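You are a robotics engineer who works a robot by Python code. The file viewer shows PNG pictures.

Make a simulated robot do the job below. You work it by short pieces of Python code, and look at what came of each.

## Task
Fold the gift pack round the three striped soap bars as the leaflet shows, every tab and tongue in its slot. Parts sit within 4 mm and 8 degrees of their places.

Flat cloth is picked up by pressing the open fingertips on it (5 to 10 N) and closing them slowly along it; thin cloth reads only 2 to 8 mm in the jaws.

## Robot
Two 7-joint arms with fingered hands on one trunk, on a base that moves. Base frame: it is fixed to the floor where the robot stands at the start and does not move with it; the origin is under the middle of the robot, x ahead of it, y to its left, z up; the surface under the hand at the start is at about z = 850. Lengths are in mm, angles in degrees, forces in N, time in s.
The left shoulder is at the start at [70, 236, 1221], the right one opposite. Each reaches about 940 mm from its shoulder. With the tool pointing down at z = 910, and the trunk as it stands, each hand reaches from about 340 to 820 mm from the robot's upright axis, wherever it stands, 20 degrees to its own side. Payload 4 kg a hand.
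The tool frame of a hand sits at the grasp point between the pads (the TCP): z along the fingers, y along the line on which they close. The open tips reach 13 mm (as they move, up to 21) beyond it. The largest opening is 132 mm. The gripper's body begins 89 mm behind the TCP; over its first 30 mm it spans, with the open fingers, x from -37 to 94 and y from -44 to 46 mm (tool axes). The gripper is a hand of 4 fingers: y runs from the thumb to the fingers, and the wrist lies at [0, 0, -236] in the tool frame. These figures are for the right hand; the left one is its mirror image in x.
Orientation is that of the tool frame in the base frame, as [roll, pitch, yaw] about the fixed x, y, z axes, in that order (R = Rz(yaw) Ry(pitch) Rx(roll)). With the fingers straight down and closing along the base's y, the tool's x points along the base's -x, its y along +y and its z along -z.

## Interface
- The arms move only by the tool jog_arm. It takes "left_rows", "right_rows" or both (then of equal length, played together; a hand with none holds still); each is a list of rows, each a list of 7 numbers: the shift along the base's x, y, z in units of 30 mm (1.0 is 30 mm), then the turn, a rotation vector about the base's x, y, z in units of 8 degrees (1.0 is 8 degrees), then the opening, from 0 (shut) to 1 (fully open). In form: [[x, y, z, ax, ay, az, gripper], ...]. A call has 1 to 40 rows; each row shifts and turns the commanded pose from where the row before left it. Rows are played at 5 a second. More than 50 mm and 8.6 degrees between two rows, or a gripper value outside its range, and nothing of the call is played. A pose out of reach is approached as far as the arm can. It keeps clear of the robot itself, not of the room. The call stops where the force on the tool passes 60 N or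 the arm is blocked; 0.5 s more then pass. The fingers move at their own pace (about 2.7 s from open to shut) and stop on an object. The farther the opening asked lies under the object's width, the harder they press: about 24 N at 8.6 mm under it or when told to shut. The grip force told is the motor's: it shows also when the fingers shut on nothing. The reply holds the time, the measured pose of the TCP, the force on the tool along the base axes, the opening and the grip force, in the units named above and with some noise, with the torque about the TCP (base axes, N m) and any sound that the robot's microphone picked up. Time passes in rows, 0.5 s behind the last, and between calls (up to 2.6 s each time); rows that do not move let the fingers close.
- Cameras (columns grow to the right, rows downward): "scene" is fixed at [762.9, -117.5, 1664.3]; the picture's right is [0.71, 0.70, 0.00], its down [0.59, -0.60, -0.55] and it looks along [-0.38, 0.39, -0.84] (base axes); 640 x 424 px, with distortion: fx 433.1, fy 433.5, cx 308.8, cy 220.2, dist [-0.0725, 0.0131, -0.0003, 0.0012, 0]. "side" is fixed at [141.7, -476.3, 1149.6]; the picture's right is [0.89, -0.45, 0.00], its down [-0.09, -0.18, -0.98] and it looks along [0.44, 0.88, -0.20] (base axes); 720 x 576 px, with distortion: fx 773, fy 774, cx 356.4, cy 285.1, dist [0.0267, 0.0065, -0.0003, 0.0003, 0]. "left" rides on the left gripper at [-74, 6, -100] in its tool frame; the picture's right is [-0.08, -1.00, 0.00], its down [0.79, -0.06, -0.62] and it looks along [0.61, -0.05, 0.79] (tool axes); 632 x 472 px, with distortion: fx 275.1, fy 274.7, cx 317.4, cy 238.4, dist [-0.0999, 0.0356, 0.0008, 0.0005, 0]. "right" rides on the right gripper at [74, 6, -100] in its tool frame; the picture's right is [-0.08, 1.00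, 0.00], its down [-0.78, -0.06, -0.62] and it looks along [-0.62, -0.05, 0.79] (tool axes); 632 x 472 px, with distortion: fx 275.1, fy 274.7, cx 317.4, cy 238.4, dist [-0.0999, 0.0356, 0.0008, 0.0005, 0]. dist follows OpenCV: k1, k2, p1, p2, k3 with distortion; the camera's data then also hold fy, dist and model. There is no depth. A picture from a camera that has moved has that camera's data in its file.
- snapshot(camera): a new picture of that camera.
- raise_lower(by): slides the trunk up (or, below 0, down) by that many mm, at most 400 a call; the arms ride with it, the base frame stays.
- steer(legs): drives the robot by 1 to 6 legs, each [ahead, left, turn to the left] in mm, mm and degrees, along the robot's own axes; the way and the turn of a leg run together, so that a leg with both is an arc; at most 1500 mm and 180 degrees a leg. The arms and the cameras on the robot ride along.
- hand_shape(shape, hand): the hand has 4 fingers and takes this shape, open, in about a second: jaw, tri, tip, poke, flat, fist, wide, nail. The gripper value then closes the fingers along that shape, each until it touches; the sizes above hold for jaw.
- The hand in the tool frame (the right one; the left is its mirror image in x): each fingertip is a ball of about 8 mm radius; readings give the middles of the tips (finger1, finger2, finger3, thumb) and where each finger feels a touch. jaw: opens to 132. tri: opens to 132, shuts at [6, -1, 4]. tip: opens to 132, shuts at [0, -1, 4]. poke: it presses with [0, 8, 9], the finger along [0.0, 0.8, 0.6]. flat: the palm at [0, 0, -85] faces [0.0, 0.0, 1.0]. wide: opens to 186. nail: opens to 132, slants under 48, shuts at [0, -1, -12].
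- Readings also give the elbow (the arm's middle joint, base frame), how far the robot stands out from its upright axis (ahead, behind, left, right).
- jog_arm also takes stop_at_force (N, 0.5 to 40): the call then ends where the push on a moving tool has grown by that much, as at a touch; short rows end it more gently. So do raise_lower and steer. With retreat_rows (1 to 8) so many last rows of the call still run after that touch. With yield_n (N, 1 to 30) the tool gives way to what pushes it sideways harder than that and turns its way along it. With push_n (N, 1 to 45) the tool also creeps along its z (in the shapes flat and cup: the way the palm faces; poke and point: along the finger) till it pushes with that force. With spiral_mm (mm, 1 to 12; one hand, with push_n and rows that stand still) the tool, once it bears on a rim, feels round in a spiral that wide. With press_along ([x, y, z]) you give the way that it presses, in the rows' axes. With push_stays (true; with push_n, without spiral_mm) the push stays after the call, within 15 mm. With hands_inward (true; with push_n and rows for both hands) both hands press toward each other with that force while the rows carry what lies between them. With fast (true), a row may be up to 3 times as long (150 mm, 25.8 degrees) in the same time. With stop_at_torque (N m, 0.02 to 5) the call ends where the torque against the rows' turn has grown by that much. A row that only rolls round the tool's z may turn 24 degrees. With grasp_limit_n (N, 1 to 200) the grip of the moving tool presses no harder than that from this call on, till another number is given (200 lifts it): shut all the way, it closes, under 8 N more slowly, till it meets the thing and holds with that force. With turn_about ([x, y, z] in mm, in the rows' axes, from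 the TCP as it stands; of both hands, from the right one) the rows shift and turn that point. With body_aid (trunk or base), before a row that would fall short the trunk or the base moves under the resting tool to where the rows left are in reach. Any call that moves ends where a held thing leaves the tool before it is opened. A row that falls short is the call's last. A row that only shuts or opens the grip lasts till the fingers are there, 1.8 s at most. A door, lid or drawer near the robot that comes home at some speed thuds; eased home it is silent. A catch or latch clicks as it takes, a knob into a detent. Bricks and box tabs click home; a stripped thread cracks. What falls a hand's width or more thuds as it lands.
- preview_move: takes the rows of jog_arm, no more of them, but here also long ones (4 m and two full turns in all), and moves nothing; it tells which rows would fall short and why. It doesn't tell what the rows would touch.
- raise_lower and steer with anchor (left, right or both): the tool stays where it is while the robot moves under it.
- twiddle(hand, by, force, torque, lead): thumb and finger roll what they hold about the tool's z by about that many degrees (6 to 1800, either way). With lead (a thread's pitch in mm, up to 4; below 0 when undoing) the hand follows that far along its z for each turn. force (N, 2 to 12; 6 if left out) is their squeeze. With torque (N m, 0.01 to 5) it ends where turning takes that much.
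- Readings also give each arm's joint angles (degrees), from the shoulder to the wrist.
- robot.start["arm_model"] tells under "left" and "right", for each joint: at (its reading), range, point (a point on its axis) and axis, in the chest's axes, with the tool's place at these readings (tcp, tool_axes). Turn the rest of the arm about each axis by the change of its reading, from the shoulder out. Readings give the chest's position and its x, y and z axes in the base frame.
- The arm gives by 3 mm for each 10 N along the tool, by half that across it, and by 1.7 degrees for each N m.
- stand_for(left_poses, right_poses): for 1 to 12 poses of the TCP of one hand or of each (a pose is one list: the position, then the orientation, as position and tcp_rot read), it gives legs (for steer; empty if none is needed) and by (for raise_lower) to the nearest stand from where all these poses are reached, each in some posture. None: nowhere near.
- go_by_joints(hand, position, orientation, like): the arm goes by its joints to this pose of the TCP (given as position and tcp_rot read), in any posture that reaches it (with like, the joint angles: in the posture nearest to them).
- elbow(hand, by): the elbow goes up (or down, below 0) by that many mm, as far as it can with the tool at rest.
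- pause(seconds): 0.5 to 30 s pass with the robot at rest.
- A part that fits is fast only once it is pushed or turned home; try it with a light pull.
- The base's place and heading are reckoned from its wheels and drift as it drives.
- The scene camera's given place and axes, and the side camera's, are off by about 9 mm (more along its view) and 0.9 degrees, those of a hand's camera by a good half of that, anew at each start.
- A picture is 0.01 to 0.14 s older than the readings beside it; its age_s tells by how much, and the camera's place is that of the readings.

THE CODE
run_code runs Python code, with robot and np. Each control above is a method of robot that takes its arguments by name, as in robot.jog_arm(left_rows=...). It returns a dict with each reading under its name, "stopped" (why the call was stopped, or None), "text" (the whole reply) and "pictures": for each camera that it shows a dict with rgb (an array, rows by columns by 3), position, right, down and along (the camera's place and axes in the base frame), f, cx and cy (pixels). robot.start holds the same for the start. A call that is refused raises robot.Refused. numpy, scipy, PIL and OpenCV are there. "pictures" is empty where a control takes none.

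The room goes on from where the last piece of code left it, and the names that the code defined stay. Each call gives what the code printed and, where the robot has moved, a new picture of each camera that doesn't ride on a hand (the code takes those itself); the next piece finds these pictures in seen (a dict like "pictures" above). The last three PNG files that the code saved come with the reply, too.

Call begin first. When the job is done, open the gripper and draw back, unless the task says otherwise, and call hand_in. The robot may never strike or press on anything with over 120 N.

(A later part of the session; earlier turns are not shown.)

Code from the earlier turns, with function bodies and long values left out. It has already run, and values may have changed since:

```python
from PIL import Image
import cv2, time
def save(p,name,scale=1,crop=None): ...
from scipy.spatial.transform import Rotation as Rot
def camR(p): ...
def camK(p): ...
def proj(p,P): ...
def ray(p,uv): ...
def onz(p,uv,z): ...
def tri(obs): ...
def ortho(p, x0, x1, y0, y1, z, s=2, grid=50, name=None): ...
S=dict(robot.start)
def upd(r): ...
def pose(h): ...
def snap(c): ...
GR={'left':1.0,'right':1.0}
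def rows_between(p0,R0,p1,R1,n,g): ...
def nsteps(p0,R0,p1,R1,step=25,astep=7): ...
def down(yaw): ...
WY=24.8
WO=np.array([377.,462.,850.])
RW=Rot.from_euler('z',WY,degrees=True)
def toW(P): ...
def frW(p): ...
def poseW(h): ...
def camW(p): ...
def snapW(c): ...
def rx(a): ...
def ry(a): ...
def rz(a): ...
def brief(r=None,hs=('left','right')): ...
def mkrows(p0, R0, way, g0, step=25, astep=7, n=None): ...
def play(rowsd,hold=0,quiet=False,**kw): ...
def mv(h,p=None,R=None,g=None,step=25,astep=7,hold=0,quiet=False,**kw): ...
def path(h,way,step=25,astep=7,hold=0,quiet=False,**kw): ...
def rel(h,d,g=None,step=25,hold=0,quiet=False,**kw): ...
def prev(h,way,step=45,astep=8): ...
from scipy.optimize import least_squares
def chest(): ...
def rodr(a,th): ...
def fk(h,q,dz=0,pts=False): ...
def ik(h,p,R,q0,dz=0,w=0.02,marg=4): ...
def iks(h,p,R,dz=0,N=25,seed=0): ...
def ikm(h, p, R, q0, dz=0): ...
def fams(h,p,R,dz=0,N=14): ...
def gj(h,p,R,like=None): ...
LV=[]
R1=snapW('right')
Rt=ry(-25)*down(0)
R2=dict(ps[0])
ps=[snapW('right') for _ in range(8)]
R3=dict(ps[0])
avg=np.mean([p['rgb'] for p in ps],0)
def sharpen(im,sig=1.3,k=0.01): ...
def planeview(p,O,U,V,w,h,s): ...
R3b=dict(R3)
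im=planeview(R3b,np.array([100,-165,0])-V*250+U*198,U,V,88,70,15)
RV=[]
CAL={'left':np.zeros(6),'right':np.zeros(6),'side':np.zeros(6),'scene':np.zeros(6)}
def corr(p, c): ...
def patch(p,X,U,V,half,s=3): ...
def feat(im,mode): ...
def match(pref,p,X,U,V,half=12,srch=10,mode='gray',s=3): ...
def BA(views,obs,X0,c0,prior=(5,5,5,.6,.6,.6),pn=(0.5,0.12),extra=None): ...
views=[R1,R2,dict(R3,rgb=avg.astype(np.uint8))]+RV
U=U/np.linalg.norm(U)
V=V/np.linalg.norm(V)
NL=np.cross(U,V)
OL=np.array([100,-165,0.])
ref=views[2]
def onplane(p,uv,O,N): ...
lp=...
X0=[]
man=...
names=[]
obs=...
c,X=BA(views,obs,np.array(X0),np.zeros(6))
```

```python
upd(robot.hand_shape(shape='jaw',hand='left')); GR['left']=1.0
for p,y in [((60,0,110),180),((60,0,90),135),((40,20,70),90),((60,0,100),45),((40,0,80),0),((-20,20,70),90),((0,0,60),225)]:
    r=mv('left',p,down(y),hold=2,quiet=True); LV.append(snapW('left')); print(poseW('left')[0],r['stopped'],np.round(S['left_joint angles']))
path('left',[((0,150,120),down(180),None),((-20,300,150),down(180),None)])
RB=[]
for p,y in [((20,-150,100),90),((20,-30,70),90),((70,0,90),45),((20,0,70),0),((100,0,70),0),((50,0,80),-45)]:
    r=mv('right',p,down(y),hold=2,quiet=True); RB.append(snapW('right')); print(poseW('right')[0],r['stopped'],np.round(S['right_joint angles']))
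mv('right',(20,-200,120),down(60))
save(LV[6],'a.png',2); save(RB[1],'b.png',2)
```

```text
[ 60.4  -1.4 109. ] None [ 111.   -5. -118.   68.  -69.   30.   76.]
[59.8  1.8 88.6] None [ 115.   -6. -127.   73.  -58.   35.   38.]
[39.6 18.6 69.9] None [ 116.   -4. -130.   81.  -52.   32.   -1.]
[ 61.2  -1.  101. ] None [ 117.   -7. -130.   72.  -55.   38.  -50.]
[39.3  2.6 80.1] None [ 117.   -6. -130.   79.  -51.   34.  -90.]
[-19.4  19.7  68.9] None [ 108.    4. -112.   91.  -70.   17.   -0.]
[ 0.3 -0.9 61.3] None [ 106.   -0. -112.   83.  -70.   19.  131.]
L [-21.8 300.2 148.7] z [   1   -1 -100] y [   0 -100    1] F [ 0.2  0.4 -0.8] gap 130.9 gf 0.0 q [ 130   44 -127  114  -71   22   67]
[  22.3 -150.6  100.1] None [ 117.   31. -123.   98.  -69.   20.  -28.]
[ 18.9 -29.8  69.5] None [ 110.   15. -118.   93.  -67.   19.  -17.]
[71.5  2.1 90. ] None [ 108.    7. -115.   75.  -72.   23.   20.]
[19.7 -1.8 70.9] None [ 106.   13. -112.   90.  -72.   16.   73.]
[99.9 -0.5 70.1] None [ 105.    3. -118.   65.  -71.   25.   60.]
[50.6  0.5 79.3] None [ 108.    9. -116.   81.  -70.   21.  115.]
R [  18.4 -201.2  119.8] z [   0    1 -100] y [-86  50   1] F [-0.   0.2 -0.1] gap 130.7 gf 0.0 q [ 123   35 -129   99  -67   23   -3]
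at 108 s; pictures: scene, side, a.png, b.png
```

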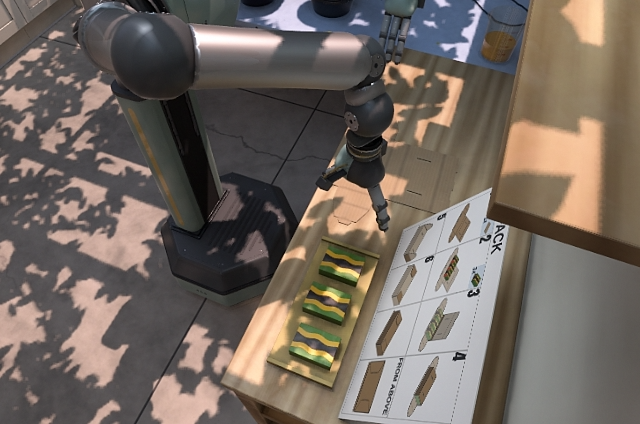

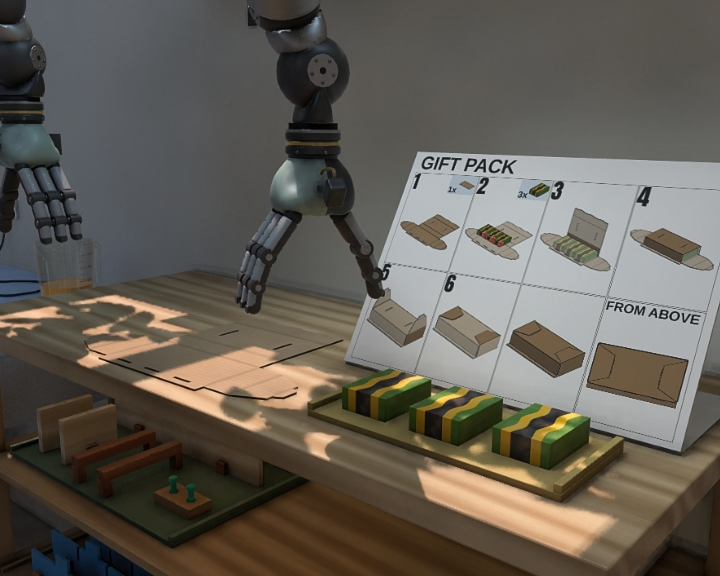

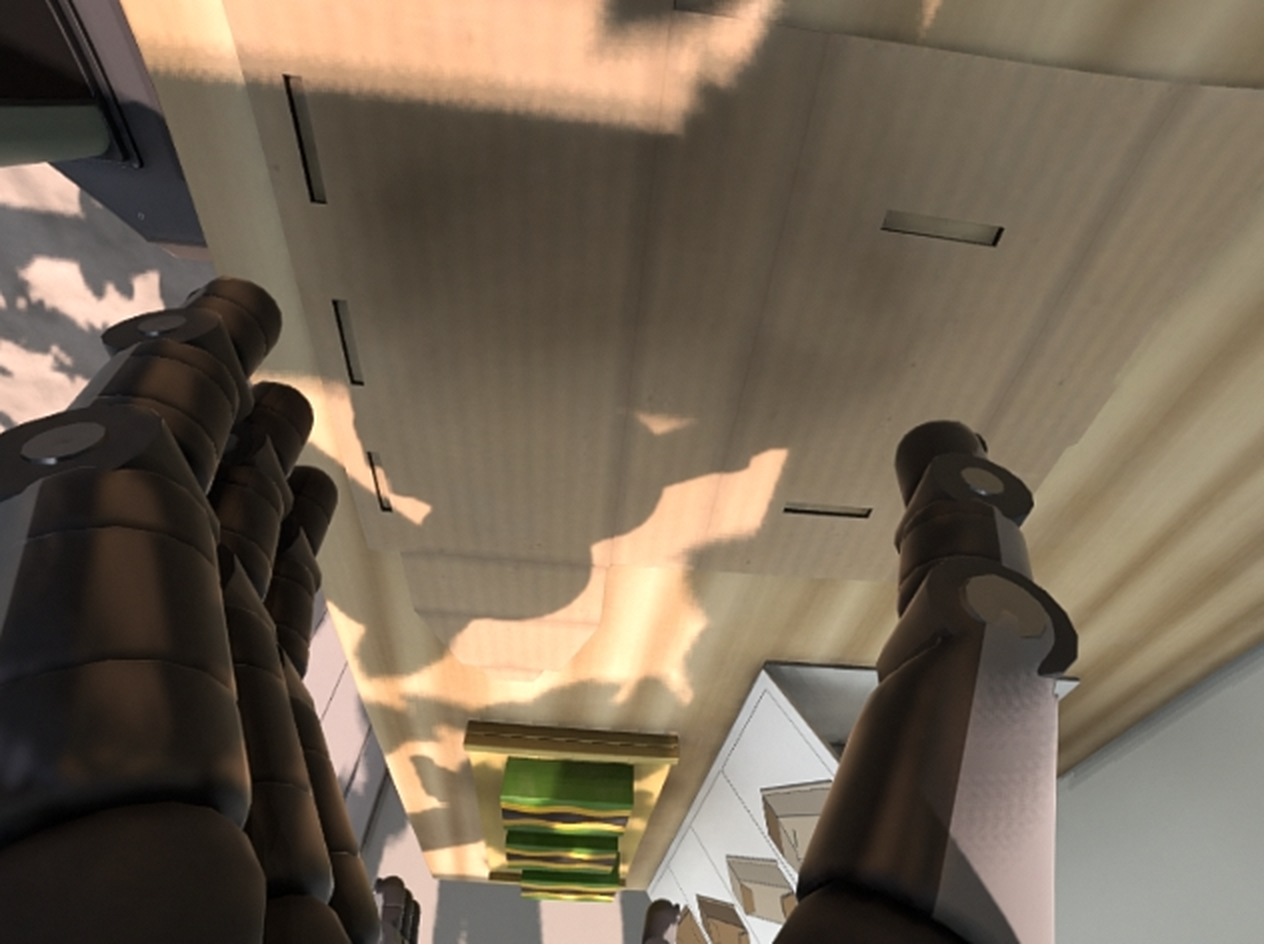

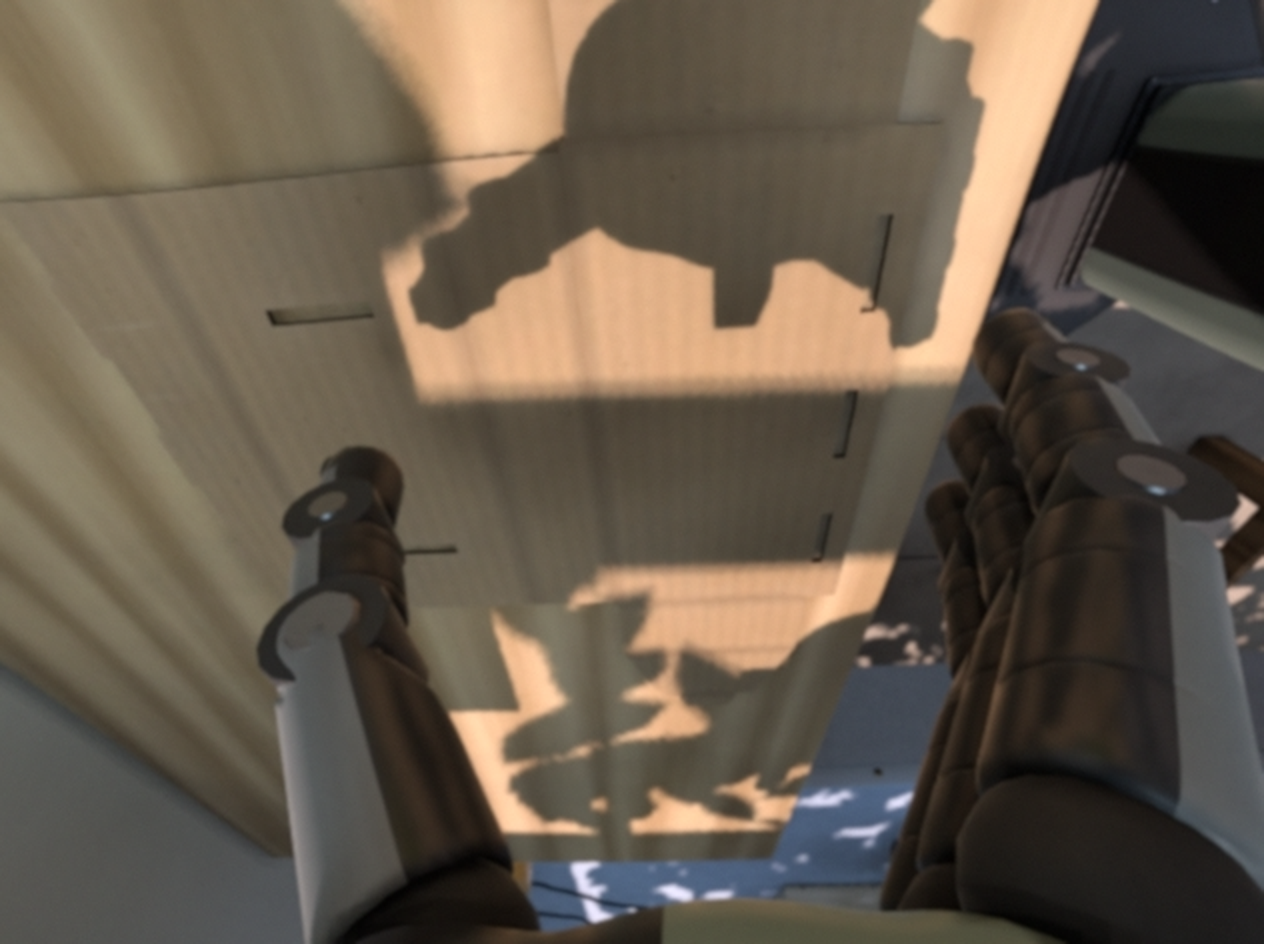

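```python
SL=[((-51,61),(5.3,31)),((-52,0),(5.3,31)),((-53,-61),(5.3,31)),((127,52),(35,5.3)),((125,-59),(35,5.3))]
EX=np.array([0,-1.,0]); EY=np.array([-1.,0,0])  # picture right, down
def slotmatch(p,c,size,z=2.2,yaw=-1,th=2.0,srch=10,s=3,vis=False):
    half=22; X=np.array([c[0],c[1],z])
    uv=proj(p,np.array([X+a*size[0]/2*np.array([1,0,0])+b*size[1]/2*np.array([0,1,0]) for a in(-1,1) for b in(-1,1)]))
    if (uv<6).any() or (uv[:,0]>p['rgb'].shape[1]-6).any() or (uv[:,1]>p['rgb'].shape[0]-6).any(): return None,0,None
    B0=patch(p,X,EX,EY,half+srch,s); B=np.log(B0.astype(np.float32).mean(2)+8); B=B-cv2.medianBlur(np.clip(B*45,0,255).astype(np.uint8),21)/45.
    a=(np.arange(2*half*s*2)+.5)/s/2-half; A_,B_=np.meshgrid(a,a); P=X+A_[...,None]*EX+B_[...,None]*EY
    Pb=P+(P-p['position'])*(th/(p['position'][2]-z))
    Rm=rz(-yaw).as_matrix()
    def ins(Q): 
        D=(Q-X)@Rm.T; return (abs(D[...,0])<size[0]/2)&(abs(D[...,1])<size[1]/2)
    T=-(ins(P)&~ins(Pb)).astype(np.float32)-0.06*ins(P)
    T=cv2.GaussianBlur(cv2.resize(T.astype(np.float32),None,fx=.5,fy=.5,interpolation=cv2.INTER_AREA),(0,0),1.5)
    C=cv2.matchTemplate(B.astype(np.float32),T,cv2.TM_CCOEFF_NORMED); j,i=np.unravel_index(C.argmax(),C.shape)
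    if not(0<i<C.shape[1]-1 and 0<j<C.shape[0]-1): return None,0,B0
    di=0.5*(C[j,i-1]-C[j,i+1])/(C[j,i-1]-2*C[j,i]+C[j,i+1]); dj=0.5*(C[j-1,i]-C[j+1,i])/(C[j-1,i]-2*C[j,i]+C[j+1,i])
    Y=X+((i+di)/s-srch)*EX+((j+dj)/s-srch)*EY
    return Y,C[j,i],B0
def slotobs(vs,cal,k0=0,j0=0):
    obs=[]
    for k,v in enumerate(vs):
        q=corr(v,cal); row=[]
        for j,(c,sz) in enumerate(SL):
            Y,sc_,_=slotmatch(q,c,sz)
            row.append('   -         ' if Y is None else '%6.1f %5.1f %.2f'%(Y[0],Y[1],sc_))
            if sc_>0.6: obs.append((k+k0,j+j0,proj(q,Y)))
        print(k,' | '.join(row))
    return obs
oL=slotobs(LV,CAL['left'])
XS=np.array([[c[0],c[1],2.2] for c,_ in SL])
cL,XL=BA(LV,oL,XS,np.zeros(6)); print(XL)
oR=slotobs(RB,CAL['right'],len(views),len(X0))
cR,XR=BA(views+RB,obs+oR,np.r_[np.array(X0),XS],CAL['right']); print(XR[-13:])
```

```text
0  -50.9  55.9 0.71 |  -52.0  -4.6 0.83 |    -          |  129.5  48.4 0.94 |    -         
1  -51.9  60.7 0.72 |  -53.1   0.1 0.56 |  -54.1 -60.8 0.68 |  130.4  52.5 0.94 |  128.6 -59.6 0.93
2    -          |  -53.1   2.2 0.85 |  -54.3 -57.8 0.79 |  130.4  57.5 0.11 |  126.5 -57.4 0.94
3    -          |    -          |    -          |  127.7  52.0 0.89 |  125.9 -59.8 0.86
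4    -          |    -          |    -          |  127.3  52.0 0.92 |  125.4 -59.0 0.85
5    -          |    -          |  -58.3 -54.8 0.85 |  125.1  58.0 0.91 |  122.7 -53.0 0.95
6    -          |    -          |    -          |    -          |    -         
7  -50.1  69.3 0.81 |    -          |    -          |    -          |    -         
8    -          |    -          |    -          |    -          |    -         
9    -          |    -          |  -54.5 -51.3 0.19 |    -          |    -         
10  -43.8  58.7 0.77 |  -44.8  -0.7 0.78 |    -          |    -          |  120.3 -52.3 0.08
cal [5.38, 3.09, 3.28, -0.44, -0.14, 0.08] sd [1.34, 4.02, 4.95, 0.37, 0.27, 0.27] rms px 0.17456466233117734 20
[[-46.2  63.3   6.8]
 [-47.2   5.    7.1]
 [-48.6 -53.2   7.1]
 [130.8  55.8   6.5]
 [128.6 -52.9   6.7]]
0  -44.6  64.8 0.72 |  -45.9   8.4 0.80 |    -          |  131.5  59.9 0.86 |    -         
1  -45.7  67.5 0.77 |  -47.1   9.3 0.87 |    -          |  125.1  60.9 0.65 |    -         
2  -45.3  66.8 0.86 |    -          |    -          |  131.4  59.2 0.92 |  129.4 -49.3 0.84
3  -44.2  67.1 0.54 |  -45.7   8.1 0.39 |    -          |  134.2  59.1 0.91 |  132.1 -50.3 0.85
4    -          |    -          |    -          |  132.1  58.6 0.85 |  129.9 -50.1 0.81
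5    -          |  -46.4   7.3 0.86 |  -47.8 -52.1 0.89 |  132.6  58.0 0.81 |  130.0 -51.2 0.91
cal [-6.07, -0.33, -3.08, 0.12, -0.64, 0.24] sd [0.74, 1.4, 1.43, 0.14, 0.19, 0.15] rms px 1.298635456434713 127
[[ -15.5 -325.3   33.3]
 [ -13.1 -268.    33.9]
 [  67.8 -271.5   33.4]
 [  64.6 -329.1   33.6]
 [ -19.5 -412.4   34.7]
 [ -16.1 -353.    30.1]
 [  63.2 -360.1   34.2]
 [  59.8 -417.1   35.5]
 [ -45.3   67.3    1.6]
 [ -46.     7.8    3.6]
 [ -49.   -54.9   -2.5]
 [ 130.    57.8    4.9]
 [ 127.6  -49.2    5.4]]
at 108 s; pictures: none, as the robot has not moved
```

```python
def tipsW(h):
    p,R=poseW(h); return p+R.apply(np.array(S[h+'_fingertips'],float))
mv('left',(60,260,35),down(180),g=0.4,hold=6)
r=rel('left',(0,0,-30),step=1.5,stop_at_force=2); print(r['text'])
r=upd(robot.pause(seconds=1)); brief(r,('left',)); print(tipsW('left'))
rel('left',(0,0,40))
```

```text
L [ 60.6 260.9  35.4] z [   0    0 -100] y [   0 -100    0] F [ 1.3 -0.  -0.1] gap 51.8 gf 0.1 q [ 110   31 -126   92  -64   16   62]
   > left_mean force: [0.06, 0.13, -0.04]
   > right_mean force: [-0.07, 0.22, 0.14]
L [ 60.3 260.7  15.6] z [  -1    0 -100] y [   0 -100    0] F [ 0.6 -0.2 -0.3] gap 52.8 gf 0.1 q [ 107   31 -125   90  -64   14   61]
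STOPPED stopped in row 16 (left hand): the force on the tool changed by as much as was asked; the commanded pose now lies on the row's line, as far along as the tool got
   > stopped in row 16 (left hand): the force on the tool changed by as much as was asked; the commanded pose now lies on the row's line, as far along as the tool got
t: 114.8
left_position: [322.4, 724.0, 865.6]
left_tcp_rot: [-179.9, 0.4, 24.8]
left_force: [0.6, 0.1, -0.3]
left_moment: [-0.02, 0.0, 0.01]
left_finger_gap: 52.8
left_gripper_force: 0.1
left_shape: jaw
left_fingertips: [[-22.6, 34.2, 4.8], [0.6, 33.9, 5.1], [23.1, 34.1, 5.4], [0.1, -36.3, 3.8]]
left_joint angles: [106.7, 31.0, -124.9, 90.5, -63.9, 14.2, 60.9]
left_elbow: [69.2, 808.3, 1291.2]
right_position: [477.8, 287.0, 970.0]
right_tcp_rot: [179.7, 0.2, -95.5]
right_force: [0.2, 0.5, -0.2]
right_moment: [-0.01, 0.02, 0.01]
right_finger_gap: 130.7
right_gripper_force: 0.0
right_shape: jaw
right_fingertips: [[23.1, 73.8, 4.7], [-0.4, 74.1, 5.6], [-22.9, 73.8, 5.7], [0.4, -76.3, 2.0]]
right_joint angles: [122.9, 35.1, -128.8, 99.1, -67.5, 23.3, -2.7]
right_elbow: [337.4, 41.2, 1367.1]
left joints allow a turn about the tool's z of: [240.0, -120.0]
trunk travel left (down, up): [-699.0, 241.0]
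robot x, y, heading: [-125.4, 301.9, 22.1]
stands out: [636.0, 288.0, 476.0, 499.0]
chest position: [-122.2, 305.0, 1219.1]
chest axes: [[0.9256, 0.3784, -0.0041], [-0.3784, 0.9256, 0.0001], [0.0038, 0.0015, 1.0]]
stopped in row 16 (left hand): the force on the tool changed by as much as was asked; the commanded pose now lies on the row's line, as far along as the tool got
L [ 60.3 260.6  15.5] z [  -1    0 -100] y [   0 -100    0] F [ 1.2 -0.   0. ] gap 52.8 gf 0.1 q [ 107   31 -125   90  -64   14   61]
   > left_mean force: [-0.3, 0.08, 0.14]
   > right_mean force: [-0.05, -0.09, -0.23]
[[ 37.7 226.5  10.8]
 [ 60.9 226.8  10.3]
 [ 83.4 226.6   9.9]
 [ 60.4 297.   11.8]]
L [ 59.4 260.6  52.6] z [  -1    0 -100] y [   0 -100    0] F [-1.   0.  -0.5] gap 52.8 gf 0.1 q [ 110   32 -123   92  -68   17   61]
at 117 s; pictures: scene, side
```

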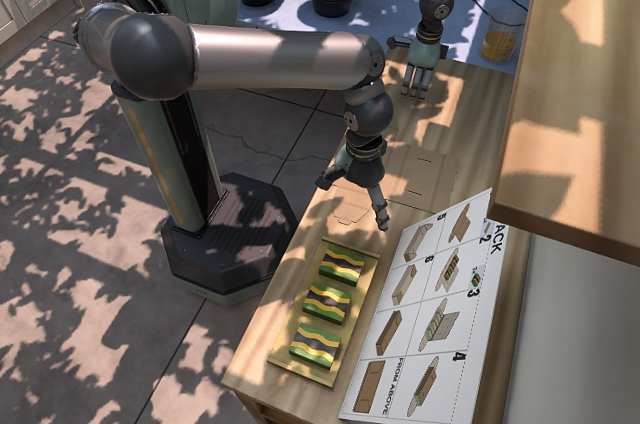

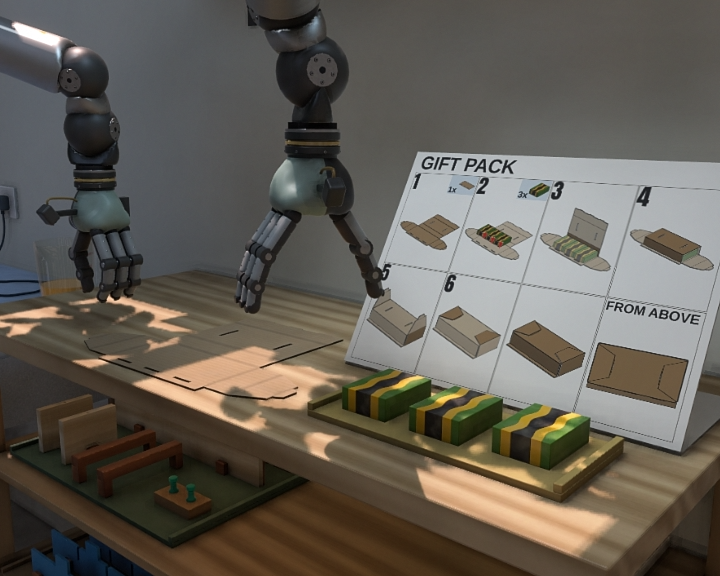

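```python
SL=[((-46,65),(5.2,30)),((-47,6),(5.2,30)),((-48.5,-53),(5.2,30)),((131,57),(34,5.2)),((129,-52),(34,5.2))]
_sm=slotmatch
def slotobs(vs,cal,k0=0,j0=0,thr=0.7):
    obs=[]
    for k,v in enumerate(vs):
        q=corr(v,cal); row=[]
        for j,(c,sz) in enumerate(SL):
            Y,sc_,_=slotmatch(q,c,sz,z=4.0,srch=6)
            row.append('   -             ' if Y is None else '%6.1f %5.1f %.2f'%(Y[0],Y[1],sc_))
            if sc_>thr: obs.append((k+k0,j+j0,proj(q,Y)))
        print(k,' | '.join(row))
    return obs
zp=lambda c,X:(X[-5:,2]-4.0)/0.3
XS=np.array([[c[0],c[1],4] for c,_ in SL])
cL,XL=BA(LV,oL,XS,np.zeros(6),extra=zp)
oL=slotobs(LV,cL); cL,XL=BA(LV,oL,XS,cL,extra=zp); print(XL); CAL['left']=cL
oR=slotobs(RB,cR,len(views),len(X0))
allv=views+RB; ob=obs+oR
cR,XR=BA(allv,ob,np.r_[np.array(X0),XS],cR,extra=zp)
res=[np.linalg.norm(proj(corr(allv[o[0]],cR),XR[o[1]])-o[2]) for o in ob]; print(np.sort(res)[-12:])
ob=[o for o,e in zip(ob,res) if e<2.0]
cR,XR=BA(allv,ob,XR,cR,extra=zp); print(XR[-13:]); CAL['right']=cR
ortho(corr(LV[4],cL),-90,230,-210,220,4,3,name='a.png')
```

```text
cal [5.32, 1.08, 5.4, -0.53, -0.13, 0.11] sd [1.25, 0.93, 0.99, 0.22, 0.26, 0.24] rms px 0.17807839931121405 20
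0  -46.3  62.7 0.73 |  -47.4   4.3 0.82 |    -              |  130.5  54.5 0.93 |    -             
1  -46.9  64.2 0.70 |  -48.3   5.5 0.55 |  -49.4 -53.3 0.68 |  131.7  56.2 0.94 |  129.6 -53.3 0.93
2    -              |  -48.0   4.2 0.84 |  -49.2 -53.8 0.78 |  132.2  58.7 0.11 |  127.9 -53.5 0.92
3    -              |    -              |    -              |  131.1  55.7 0.88 |  129.0 -52.7 0.87
4    -              |    -              |    -              |  130.7  56.1 0.90 |  128.5 -52.8 0.83
5    -              |    -              |  -49.1 -51.8 0.84 |  130.2  57.4 0.89 |  128.0 -51.1 0.94
6  -47.6  67.0 0.91 |  -48.8   8.2 0.91 |  -50.1 -50.4 0.88 |  130.5  59.2 0.85 |  127.8 -49.6 0.94
7  -46.5  61.1 0.80 |  -47.4   9.6 0.96 |  -48.7 -49.0 0.96 |    -              |  128.8 -48.8 0.90
8  -42.8  66.2 0.95 |  -43.8   8.2 0.96 |  -45.0 -50.1 0.95 |    -              |    -             
9  -45.8  67.3 0.71 |  -47.4   9.4 0.85 |  -48.8 -48.2 0.89 |  129.1  58.9 0.92 |    -             
10  -43.9  63.3 0.77 |  -45.3   5.3 0.79 |    -              |  133.2  56.0 0.96 |    -             
cal [6.22, 2.44, 6.06, -0.5, 0.07, 0.27] sd [0.69, 0.61, 0.8, 0.15, 0.19, 0.19] rms px 1.0636230314197173 34
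[[-44.7  65.2   4. ]
 [-46.    7.    4. ]
 [-47.3 -51.4   3.9]
 [132.3  57.4   4.1]
 [130.  -51.3   4. ]]
0  -43.9  62.5 0.72 |  -45.2   6.6 0.81 |  -47.0 -50.9 0.91 |  130.9  57.7 0.85 |  128.8 -50.0 0.89
1  -45.0  65.9 0.78 |  -46.3   8.2 0.89 |  -47.8 -50.0 0.88 |    -              |  129.5 -49.5 0.90
2  -44.7  65.8 0.86 |    -              |    -              |  130.6  58.1 0.92 |  128.7 -49.7 0.84
3  -44.5  66.6 0.54 |  -46.1   8.5 0.48 |  -47.1 -49.9 0.55 |  132.3  58.5 0.90 |  130.4 -49.8 0.85
4    -              |    -              |    -              |  131.1  57.9 0.83 |  129.0 -49.7 0.82
5    -              |  -46.1   7.6 0.86 |  -47.5 -51.3 0.90 |  131.3  57.9 0.80 |  128.8 -50.1 0.90
cal [-6.81, -0.94, -2.48, 0.08, -0.48, 0.31] sd [0.69, 0.59, 0.77, 0.12, 0.17, 0.15] rms px 1.2269183680270892 130
[ 1.6  1.7  1.7  1.7  1.8  2.1  2.2  2.8  3.1  3.6 12.1 14.9]
cal [-7.22, -1.25, -2.11, 0.02, -0.4, 0.37] sd [0.74, 0.58, 0.72, 0.12, 0.18, 0.15] rms px 0.12661547047681412 123
[[ -15.8 -325.5   32.7]
 [ -13.5 -268.3   33.9]
 [  68.2 -271.3   32.7]
 [  64.8 -329.1   32.4]
 [ -19.2 -412.1   33.4]
 [ -14.8 -352.5   29.5]
 [  63.5 -360.1   32.7]
 [  60.5 -417.4   33.2]
 [ -44.2   65.     4. ]
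 [ -45.5    7.7    4. ]
 [ -46.9  -50.3    4.1]
 [ 130.7   57.6    4. ]
 [ 128.5  -49.8    4. ]]
at 117 s; pictures: a.png
```

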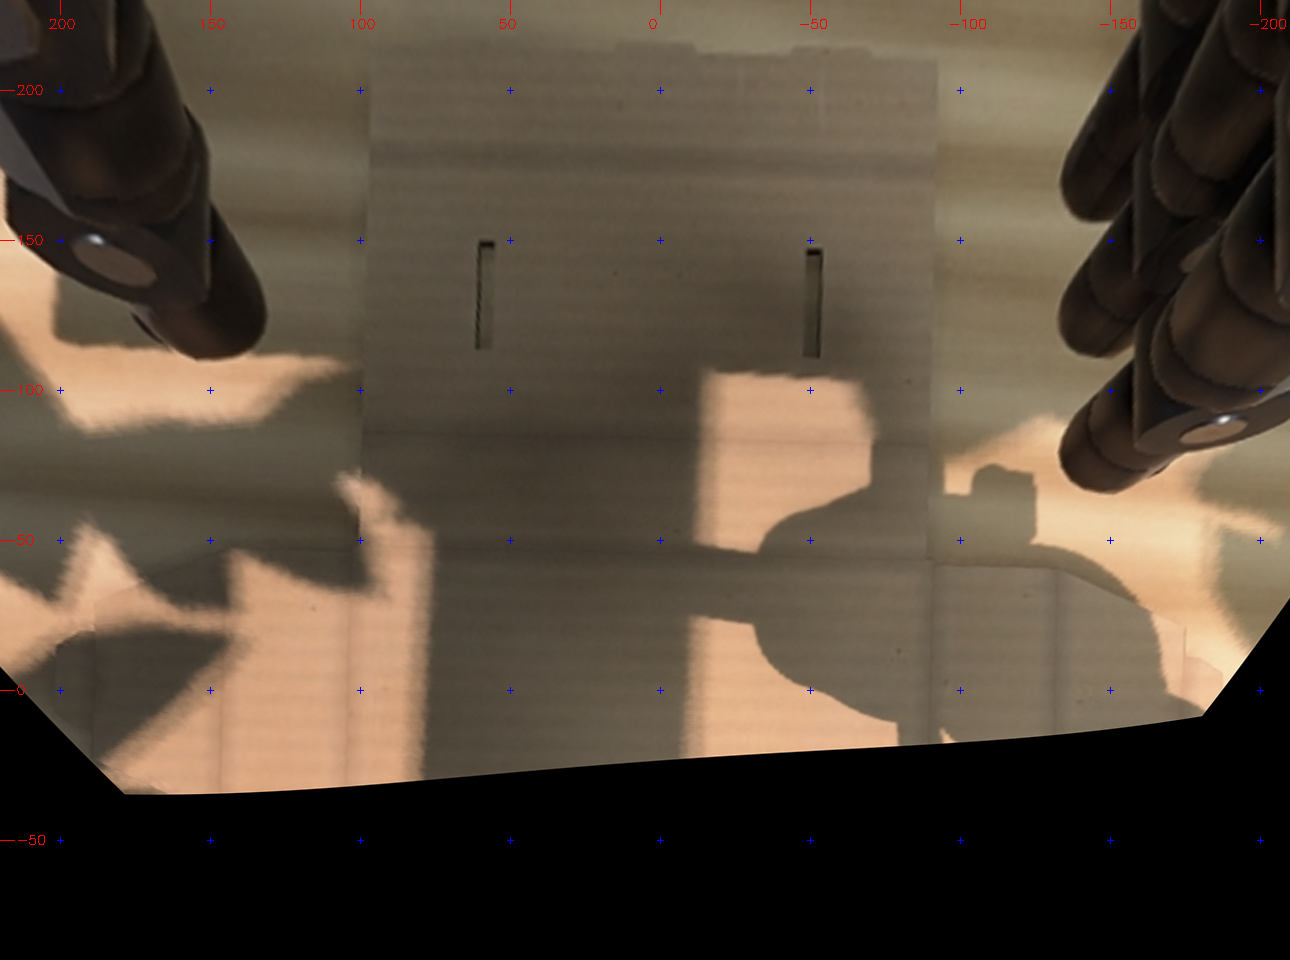

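```python
def reframe(o,dyaw,lists):
    global WO,WY,RW
    Rn=rz(dyaw); o=np.array(o,float)
    for L in lists:
        for i,p in enumerate(L):
            q=dict(p); q['position']=Rn.inv().apply(p['position']-o)
            for k in('right','down','along'): q[k]=Rn.inv().apply(np.array(p[k],float))
            L[i]=q
    WO=frW(o); WY+=dyaw; RW=rz(WY)
    return lambda X:Rn.inv().apply(np.array(X)-o)
conv=reframe((-0.3,6.2,2.0),-1.27,[LV,RB,views])
print(WO,WY); SOAPC=conv(XR[-13:-5]); print(SOAPC); print(conv(XL),conv(XR[-5:]))
def cam(c,n=1):
    ps=[snapW(c) for _ in range(n)]; p=corr(ps[0],CAL[c])
    if n>1: p['rgb']=np.mean([q['rgb'] for q in ps],0).astype(np.uint8); p['position']=np.mean([corr(q,CAL[c])['position'] for q in ps],0)
    return p
def enh(im,sig=25,gain=4):
    f=np.log(im.astype(np.float32).mean(2)+5); f8=np.clip(f*45,0,255).astype(np.uint8)
    return np.clip(128+gain*200*(f-cv2.medianBlur(f8,sig)/45.-0.011),0,255).astype(np.uint8)
def gridon(im,x1,y1,s,step=10):
    im=np.ascontiguousarray(np.dstack([im]*3) if im.ndim==2 else im); H,W=im.shape[:2]
    for x in range(int(x1//step*step),int(x1-H/s)-1,-step):
        v=int(round((x1-x)*s)); cv2.line(im,(0,v),(8,v),(255,0,0),1); cv2.line(im,(W-8,v),(W,v),(255,0,0),1)
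        if x%(2*step)==0: cv2.putText(im,str(x),(10,v+4),0,0.4,(255,0,0),1)
    for y in range(int(y1//step*step),int(y1-W/s)-1,-step):
        u=int(round((y1-y)*s)); cv2.line(im,(u,0),(u,8),(255,0,0),1); cv2.line(im,(u,H-8),(u,H),(255,0,0),1)
        if y%(2*step)==0: cv2.putText(im,str(y),(u-12,20),0,0.4,(255,0,0),1)
    return im
a=ortho(corr(LV[0],CAL['left']),-70,100,-10,210,2,5,0); Image.fromarray(gridon(enh(a,31,2),100,210,5)).save('a.png')
a=ortho(corr(LV[2],CAL['left']),-70,100,-210,10,2,5,0); Image.fromarray(gridon(enh(a,31,2),100,10,5)).save('b.png')
a=ortho(corr(LV[6],CAL['left']),-70,230,-110,110,2,4,0); Image.fromarray(gridon(enh(a,31,2),230,110,4)).save('c.png')
```

```text
[374.1 467.5 852. ] 23.53
[[  -8.1 -332.    30.7]
 [  -7.1 -274.7   31.9]
 [  74.6 -275.9   30.7]
 [  72.5 -333.8   30.4]
 [  -9.6 -418.6   31.4]
 [  -6.6 -358.9   27.5]
 [  72.  -364.8   30.7]
 [  70.1 -422.2   31.2]]
[[-45.7  58.    2. ]
 [-45.7  -0.2   2. ]
 [-45.7 -58.6   1.9]
 [131.4  54.1   2.1]
 [131.5 -54.6   2. ]] [[-45.2  57.8   2. ]
 [-45.3   0.5   2. ]
 [-45.3 -57.5   2.1]
 [129.8  54.3   2. ]
 [130.  -53.1   2. ]]
at 117 s; pictures: a.png, b.png, c.png
```

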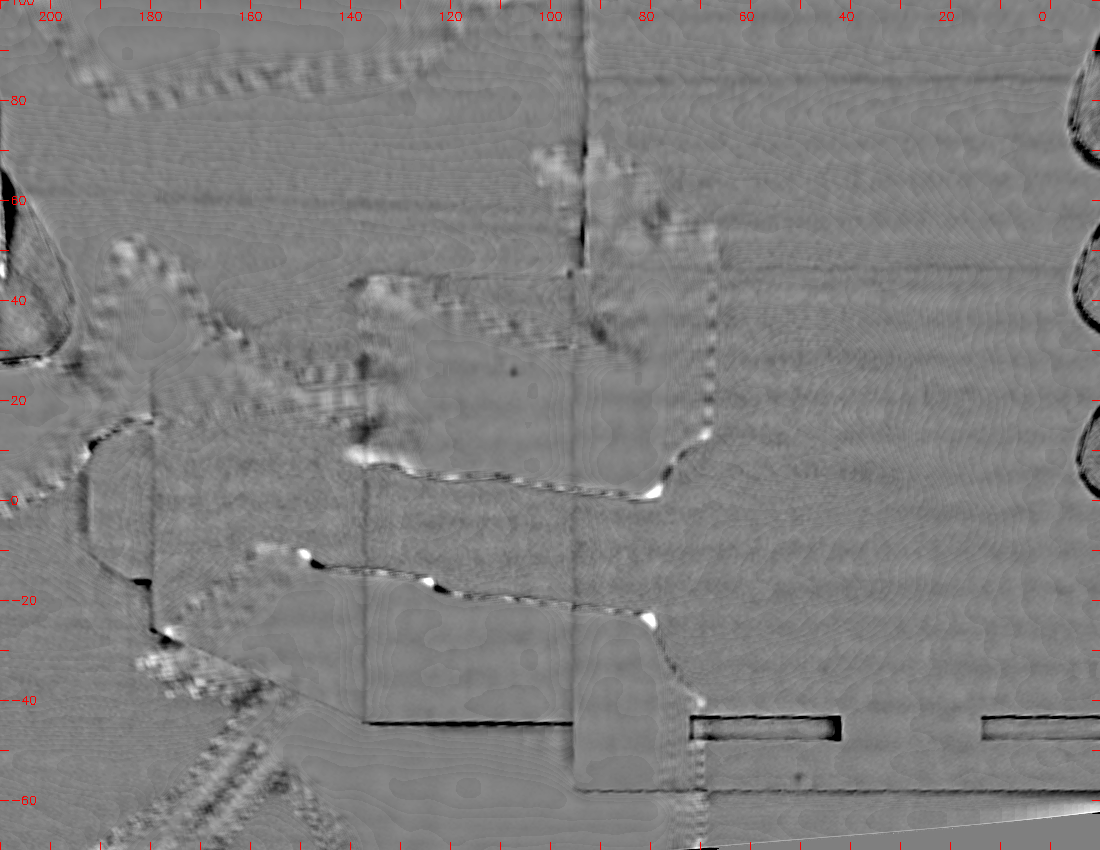

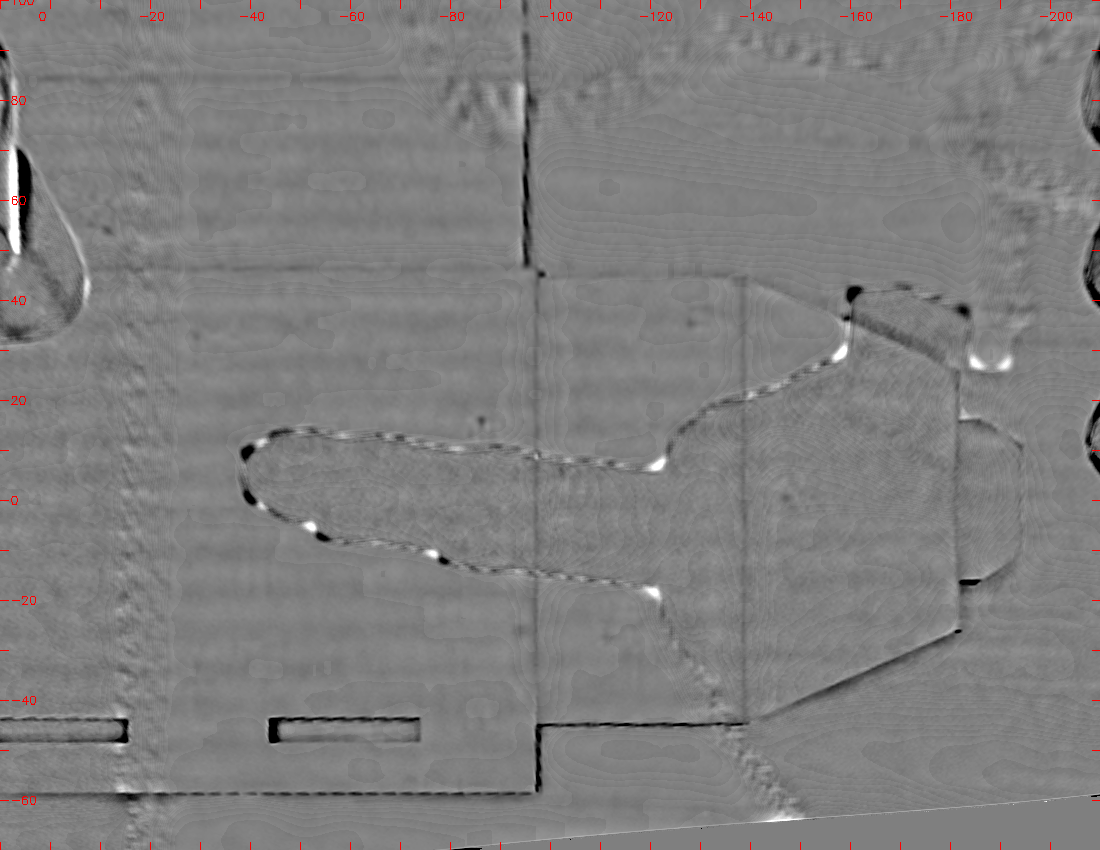

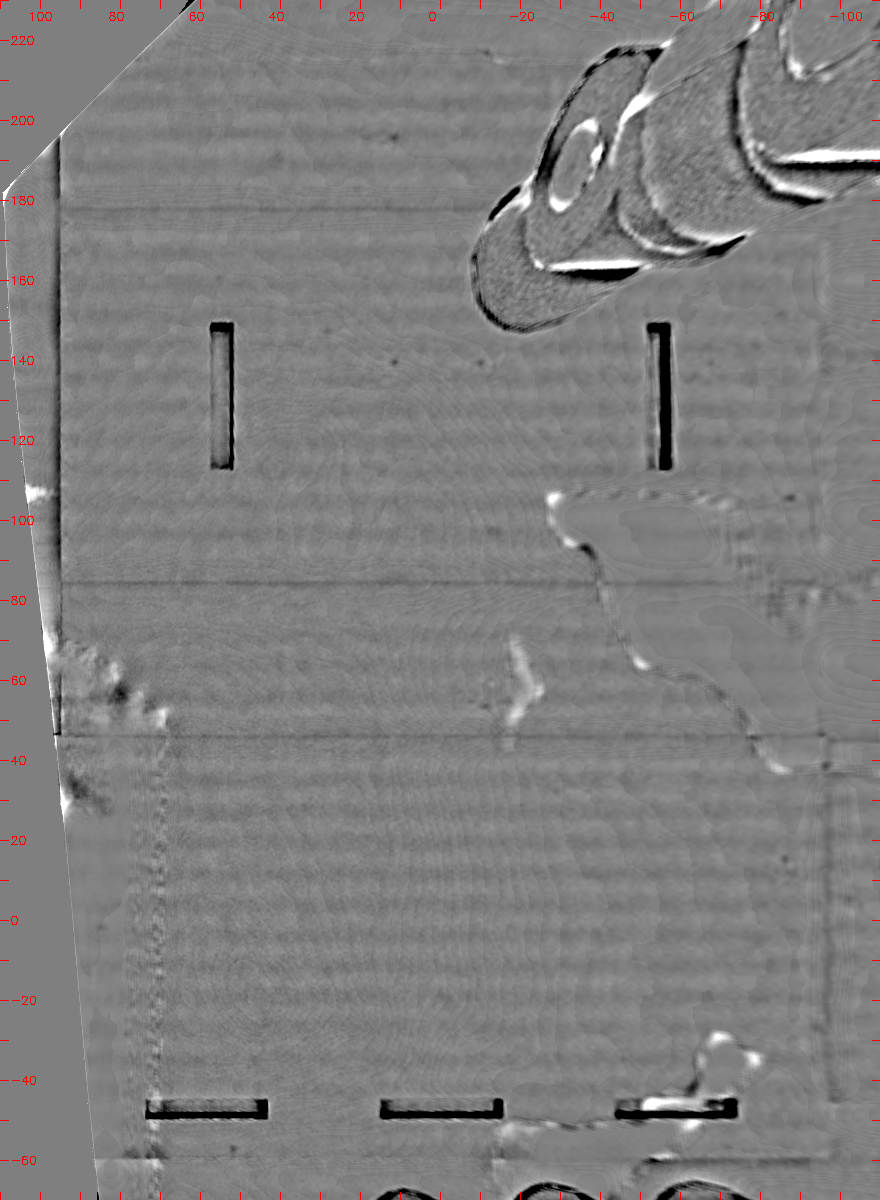

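```python
def settle(h,p,R,tol=0.7,n=2,**kw):
    for _ in range(n):
        p0,R0=poseW(h)
        if np.linalg.norm(p0-np.array(p))<tol and np.degrees((R*R0.inv()).magnitude())<0.4: break
        mv(h,p,R,quiet=True,hold=1,**kw)
def rect(c,yaw,L=80.8,Wd=57.4,z=31):
    return np.array([c[0],c[1],z])+rz(yaw).apply(np.array([[L/2,Wd/2,0],[L/2,-Wd/2,0],[-L/2,-Wd/2,0],[-L/2,Wd/2,0]]))
def overlay(p,polys,name,scale=2,crop=None,gamma=1.0,flip=False):
    im=cv2.resize(p['rgb'],None,fx=scale,fy=scale,interpolation=cv2.INTER_CUBIC)
    if gamma!=1: im=np.clip((im/255.)**gamma*255,0,255).astype(np.uint8)
    for P in polys:
        P=np.array(P,float)
        if P.ndim==1:
            uv=(proj(p,P)+.5)*scale-.5; cv2.drawMarker(im,(int(uv[0]),int(uv[1])),(255,0,255),0,9,1); continue
        Q=np.concatenate([np.linspace(P[i],P[(i+1)%len(P)],8) for i in range(len(P))])
        uv=(proj(p,Q)+.5)*scale-.5
        if (abs(uv)<5000).all(): cv2.polylines(im,[np.round(uv*16).astype(np.int32)],True,(255,0,0),1,cv2.LINE_AA,4)
    if crop: im=im[int(crop[1]*scale):int(crop[3]*scale),int(crop[0]*scale):int(crop[2]*scale)]
    if flip: im=im[::-1,::-1]
    Image.fromarray(np.ascontiguousarray(im)).save(name)
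mv('right',(33,-304,75),down(89),g=0.78,hold=4); settle('right',(33,-304,75),down(89))
p=cam('right',2); overlay(p,[rect((33,-304.1),-1),rect((31.3,-391.5),-3)]+list(tipsW('right')),'a.png')
```

```text
R [  33.3 -303.5   75.1] z [   0    0 -100] y [-100    2    0] F [ 0.3 -0.3 -0.3] gap 101.7 gf 0.0 q [ 118   44 -130   92  -69   18  -46]
   > left_mean force: [-0.09, 0.07, -0.08]
   > right_mean force: [0.12, -0.11, 0.04]
at 119 s; pictures: scene, side, a.png
```

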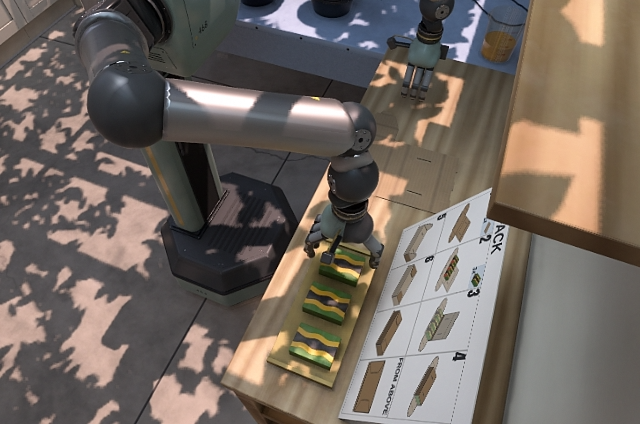

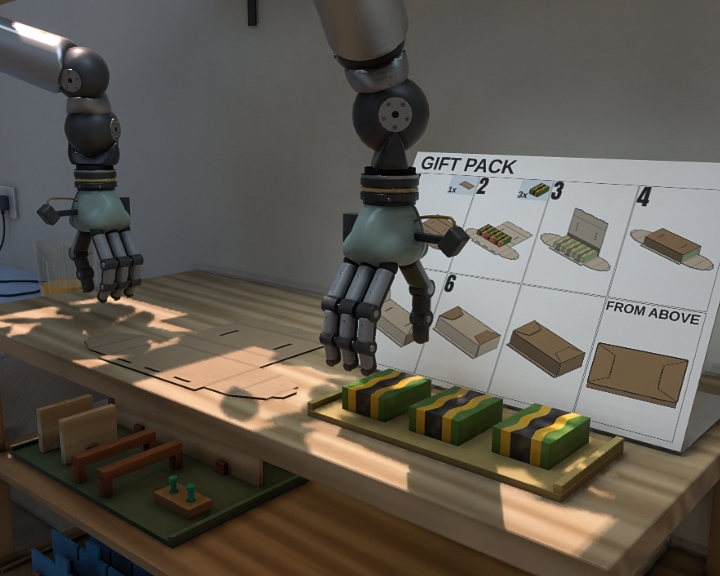

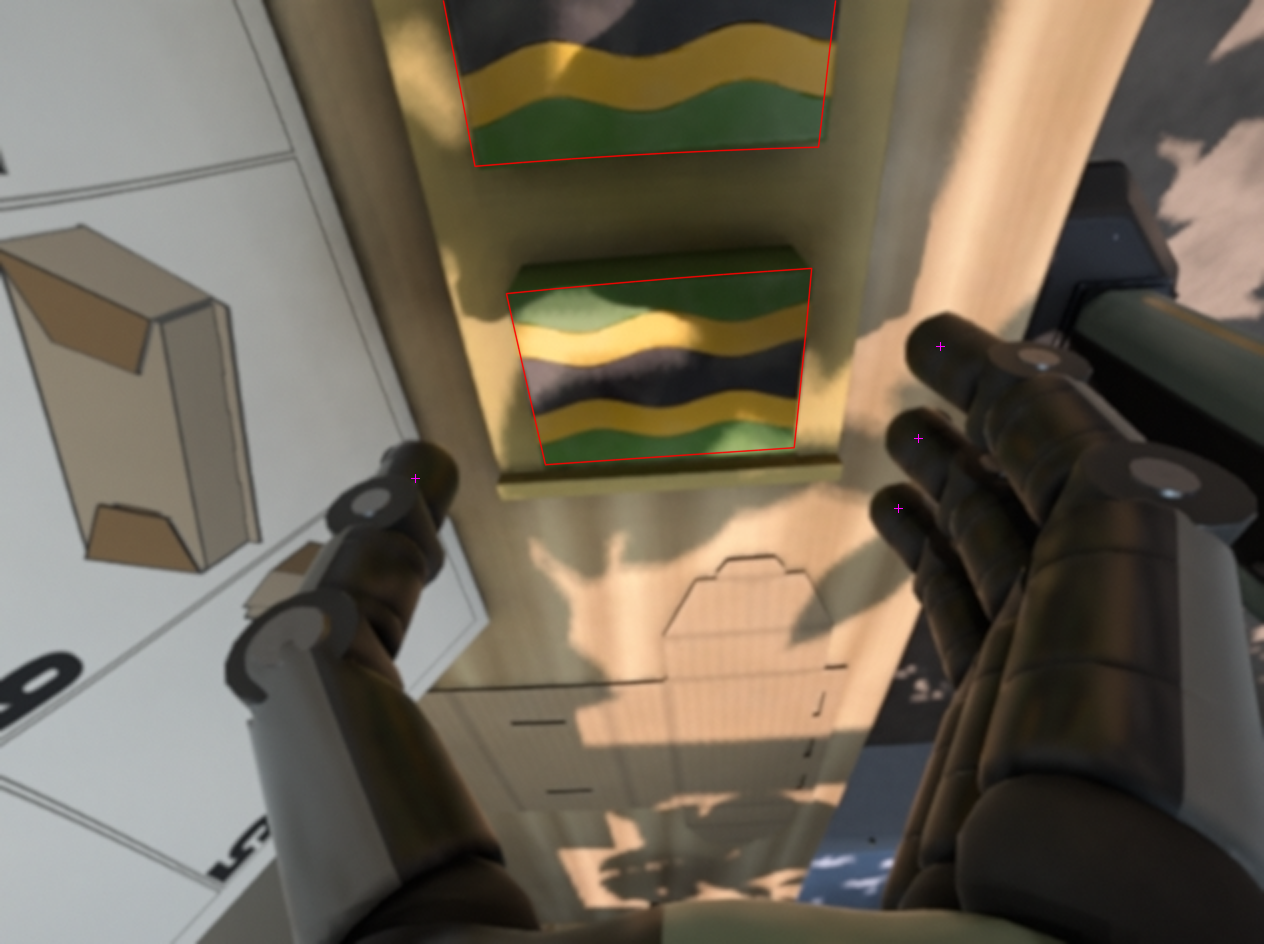

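```python
def grab(c,yaw):
    R=down(90+yaw)
    mv('right',(c[0]-0.5,c[1],45),R,g=0.71,hold=3,quiet=True); settle('right',(c[0]-0.5,c[1],45),R)
    r=mv('right',(c[0]-0.5,c[1],21),R,step=5,stop_at_force=3)
    if r['stopped']: return False
    r=mv('right',g=0.45,hold=8,grasp_limit_n=10); print(r['text'][r['text'].find('right_position'):r['text'].find('right_joint')])
    return True
grab((33,-304.1),-1)
p=cam('right',2); overlay(p,[rect((33,-304.1),-1)]+list(tipsW('right')),'a.png')
```

```text
R [  33.2 -303.3   20.2] z [  -1    0 -100] y [-100    2    1] F [ 0.3 -0.3  0.1] gap 93.1 gf 0.1 q [ 109   45 -128   90  -67   14  -47]
R [  33.2 -303.2   20.5] z [  -1    0 -100] y [-100    2    1] F [-0.8  0.2  0.3] gap 75.3 gf 10.1 q [ 109   45 -128   90  -67   14  -47]
   > left_mean force: [-0.09, 0.0, -0.07]
   > right_mean force: [-0.12, -0.13, 0.09]
   > right_touch: [[22.7, 39.0, 4.8], [1.0, 39.0, 5.1], [-23.0, 38.7, 4.8], [-0.4, -42.3, 3.2]]
right_position: [525.6, 202.8, 872.5]
right_tcp_rot: [179.5, -0.1, -67.4]
right_force: [-0.8, -0.1, 0.3]
right_mean force: [-0.12, -0.13, 0.09]
right_moment: [0.0, 0.02, 0.01]
right_finger_gap: 75.3
right_gripper_force: 10.1
right_shape: jaw
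right_fingertips: [[23.1, 45.1, 4.6], [-0.5, 45.6, 5.7], [-22.6, 44.8, 5.3], [-0.2, -49.4, 3.6]]
right_touch: [[22.7, 39.0, 4.8], [1.0, 39.0, 5.1], [-23.0, 38.7, 4.8], [-0.4, -42.3, 3.2]]
at 125 s; pictures: scene, side, a.png
```

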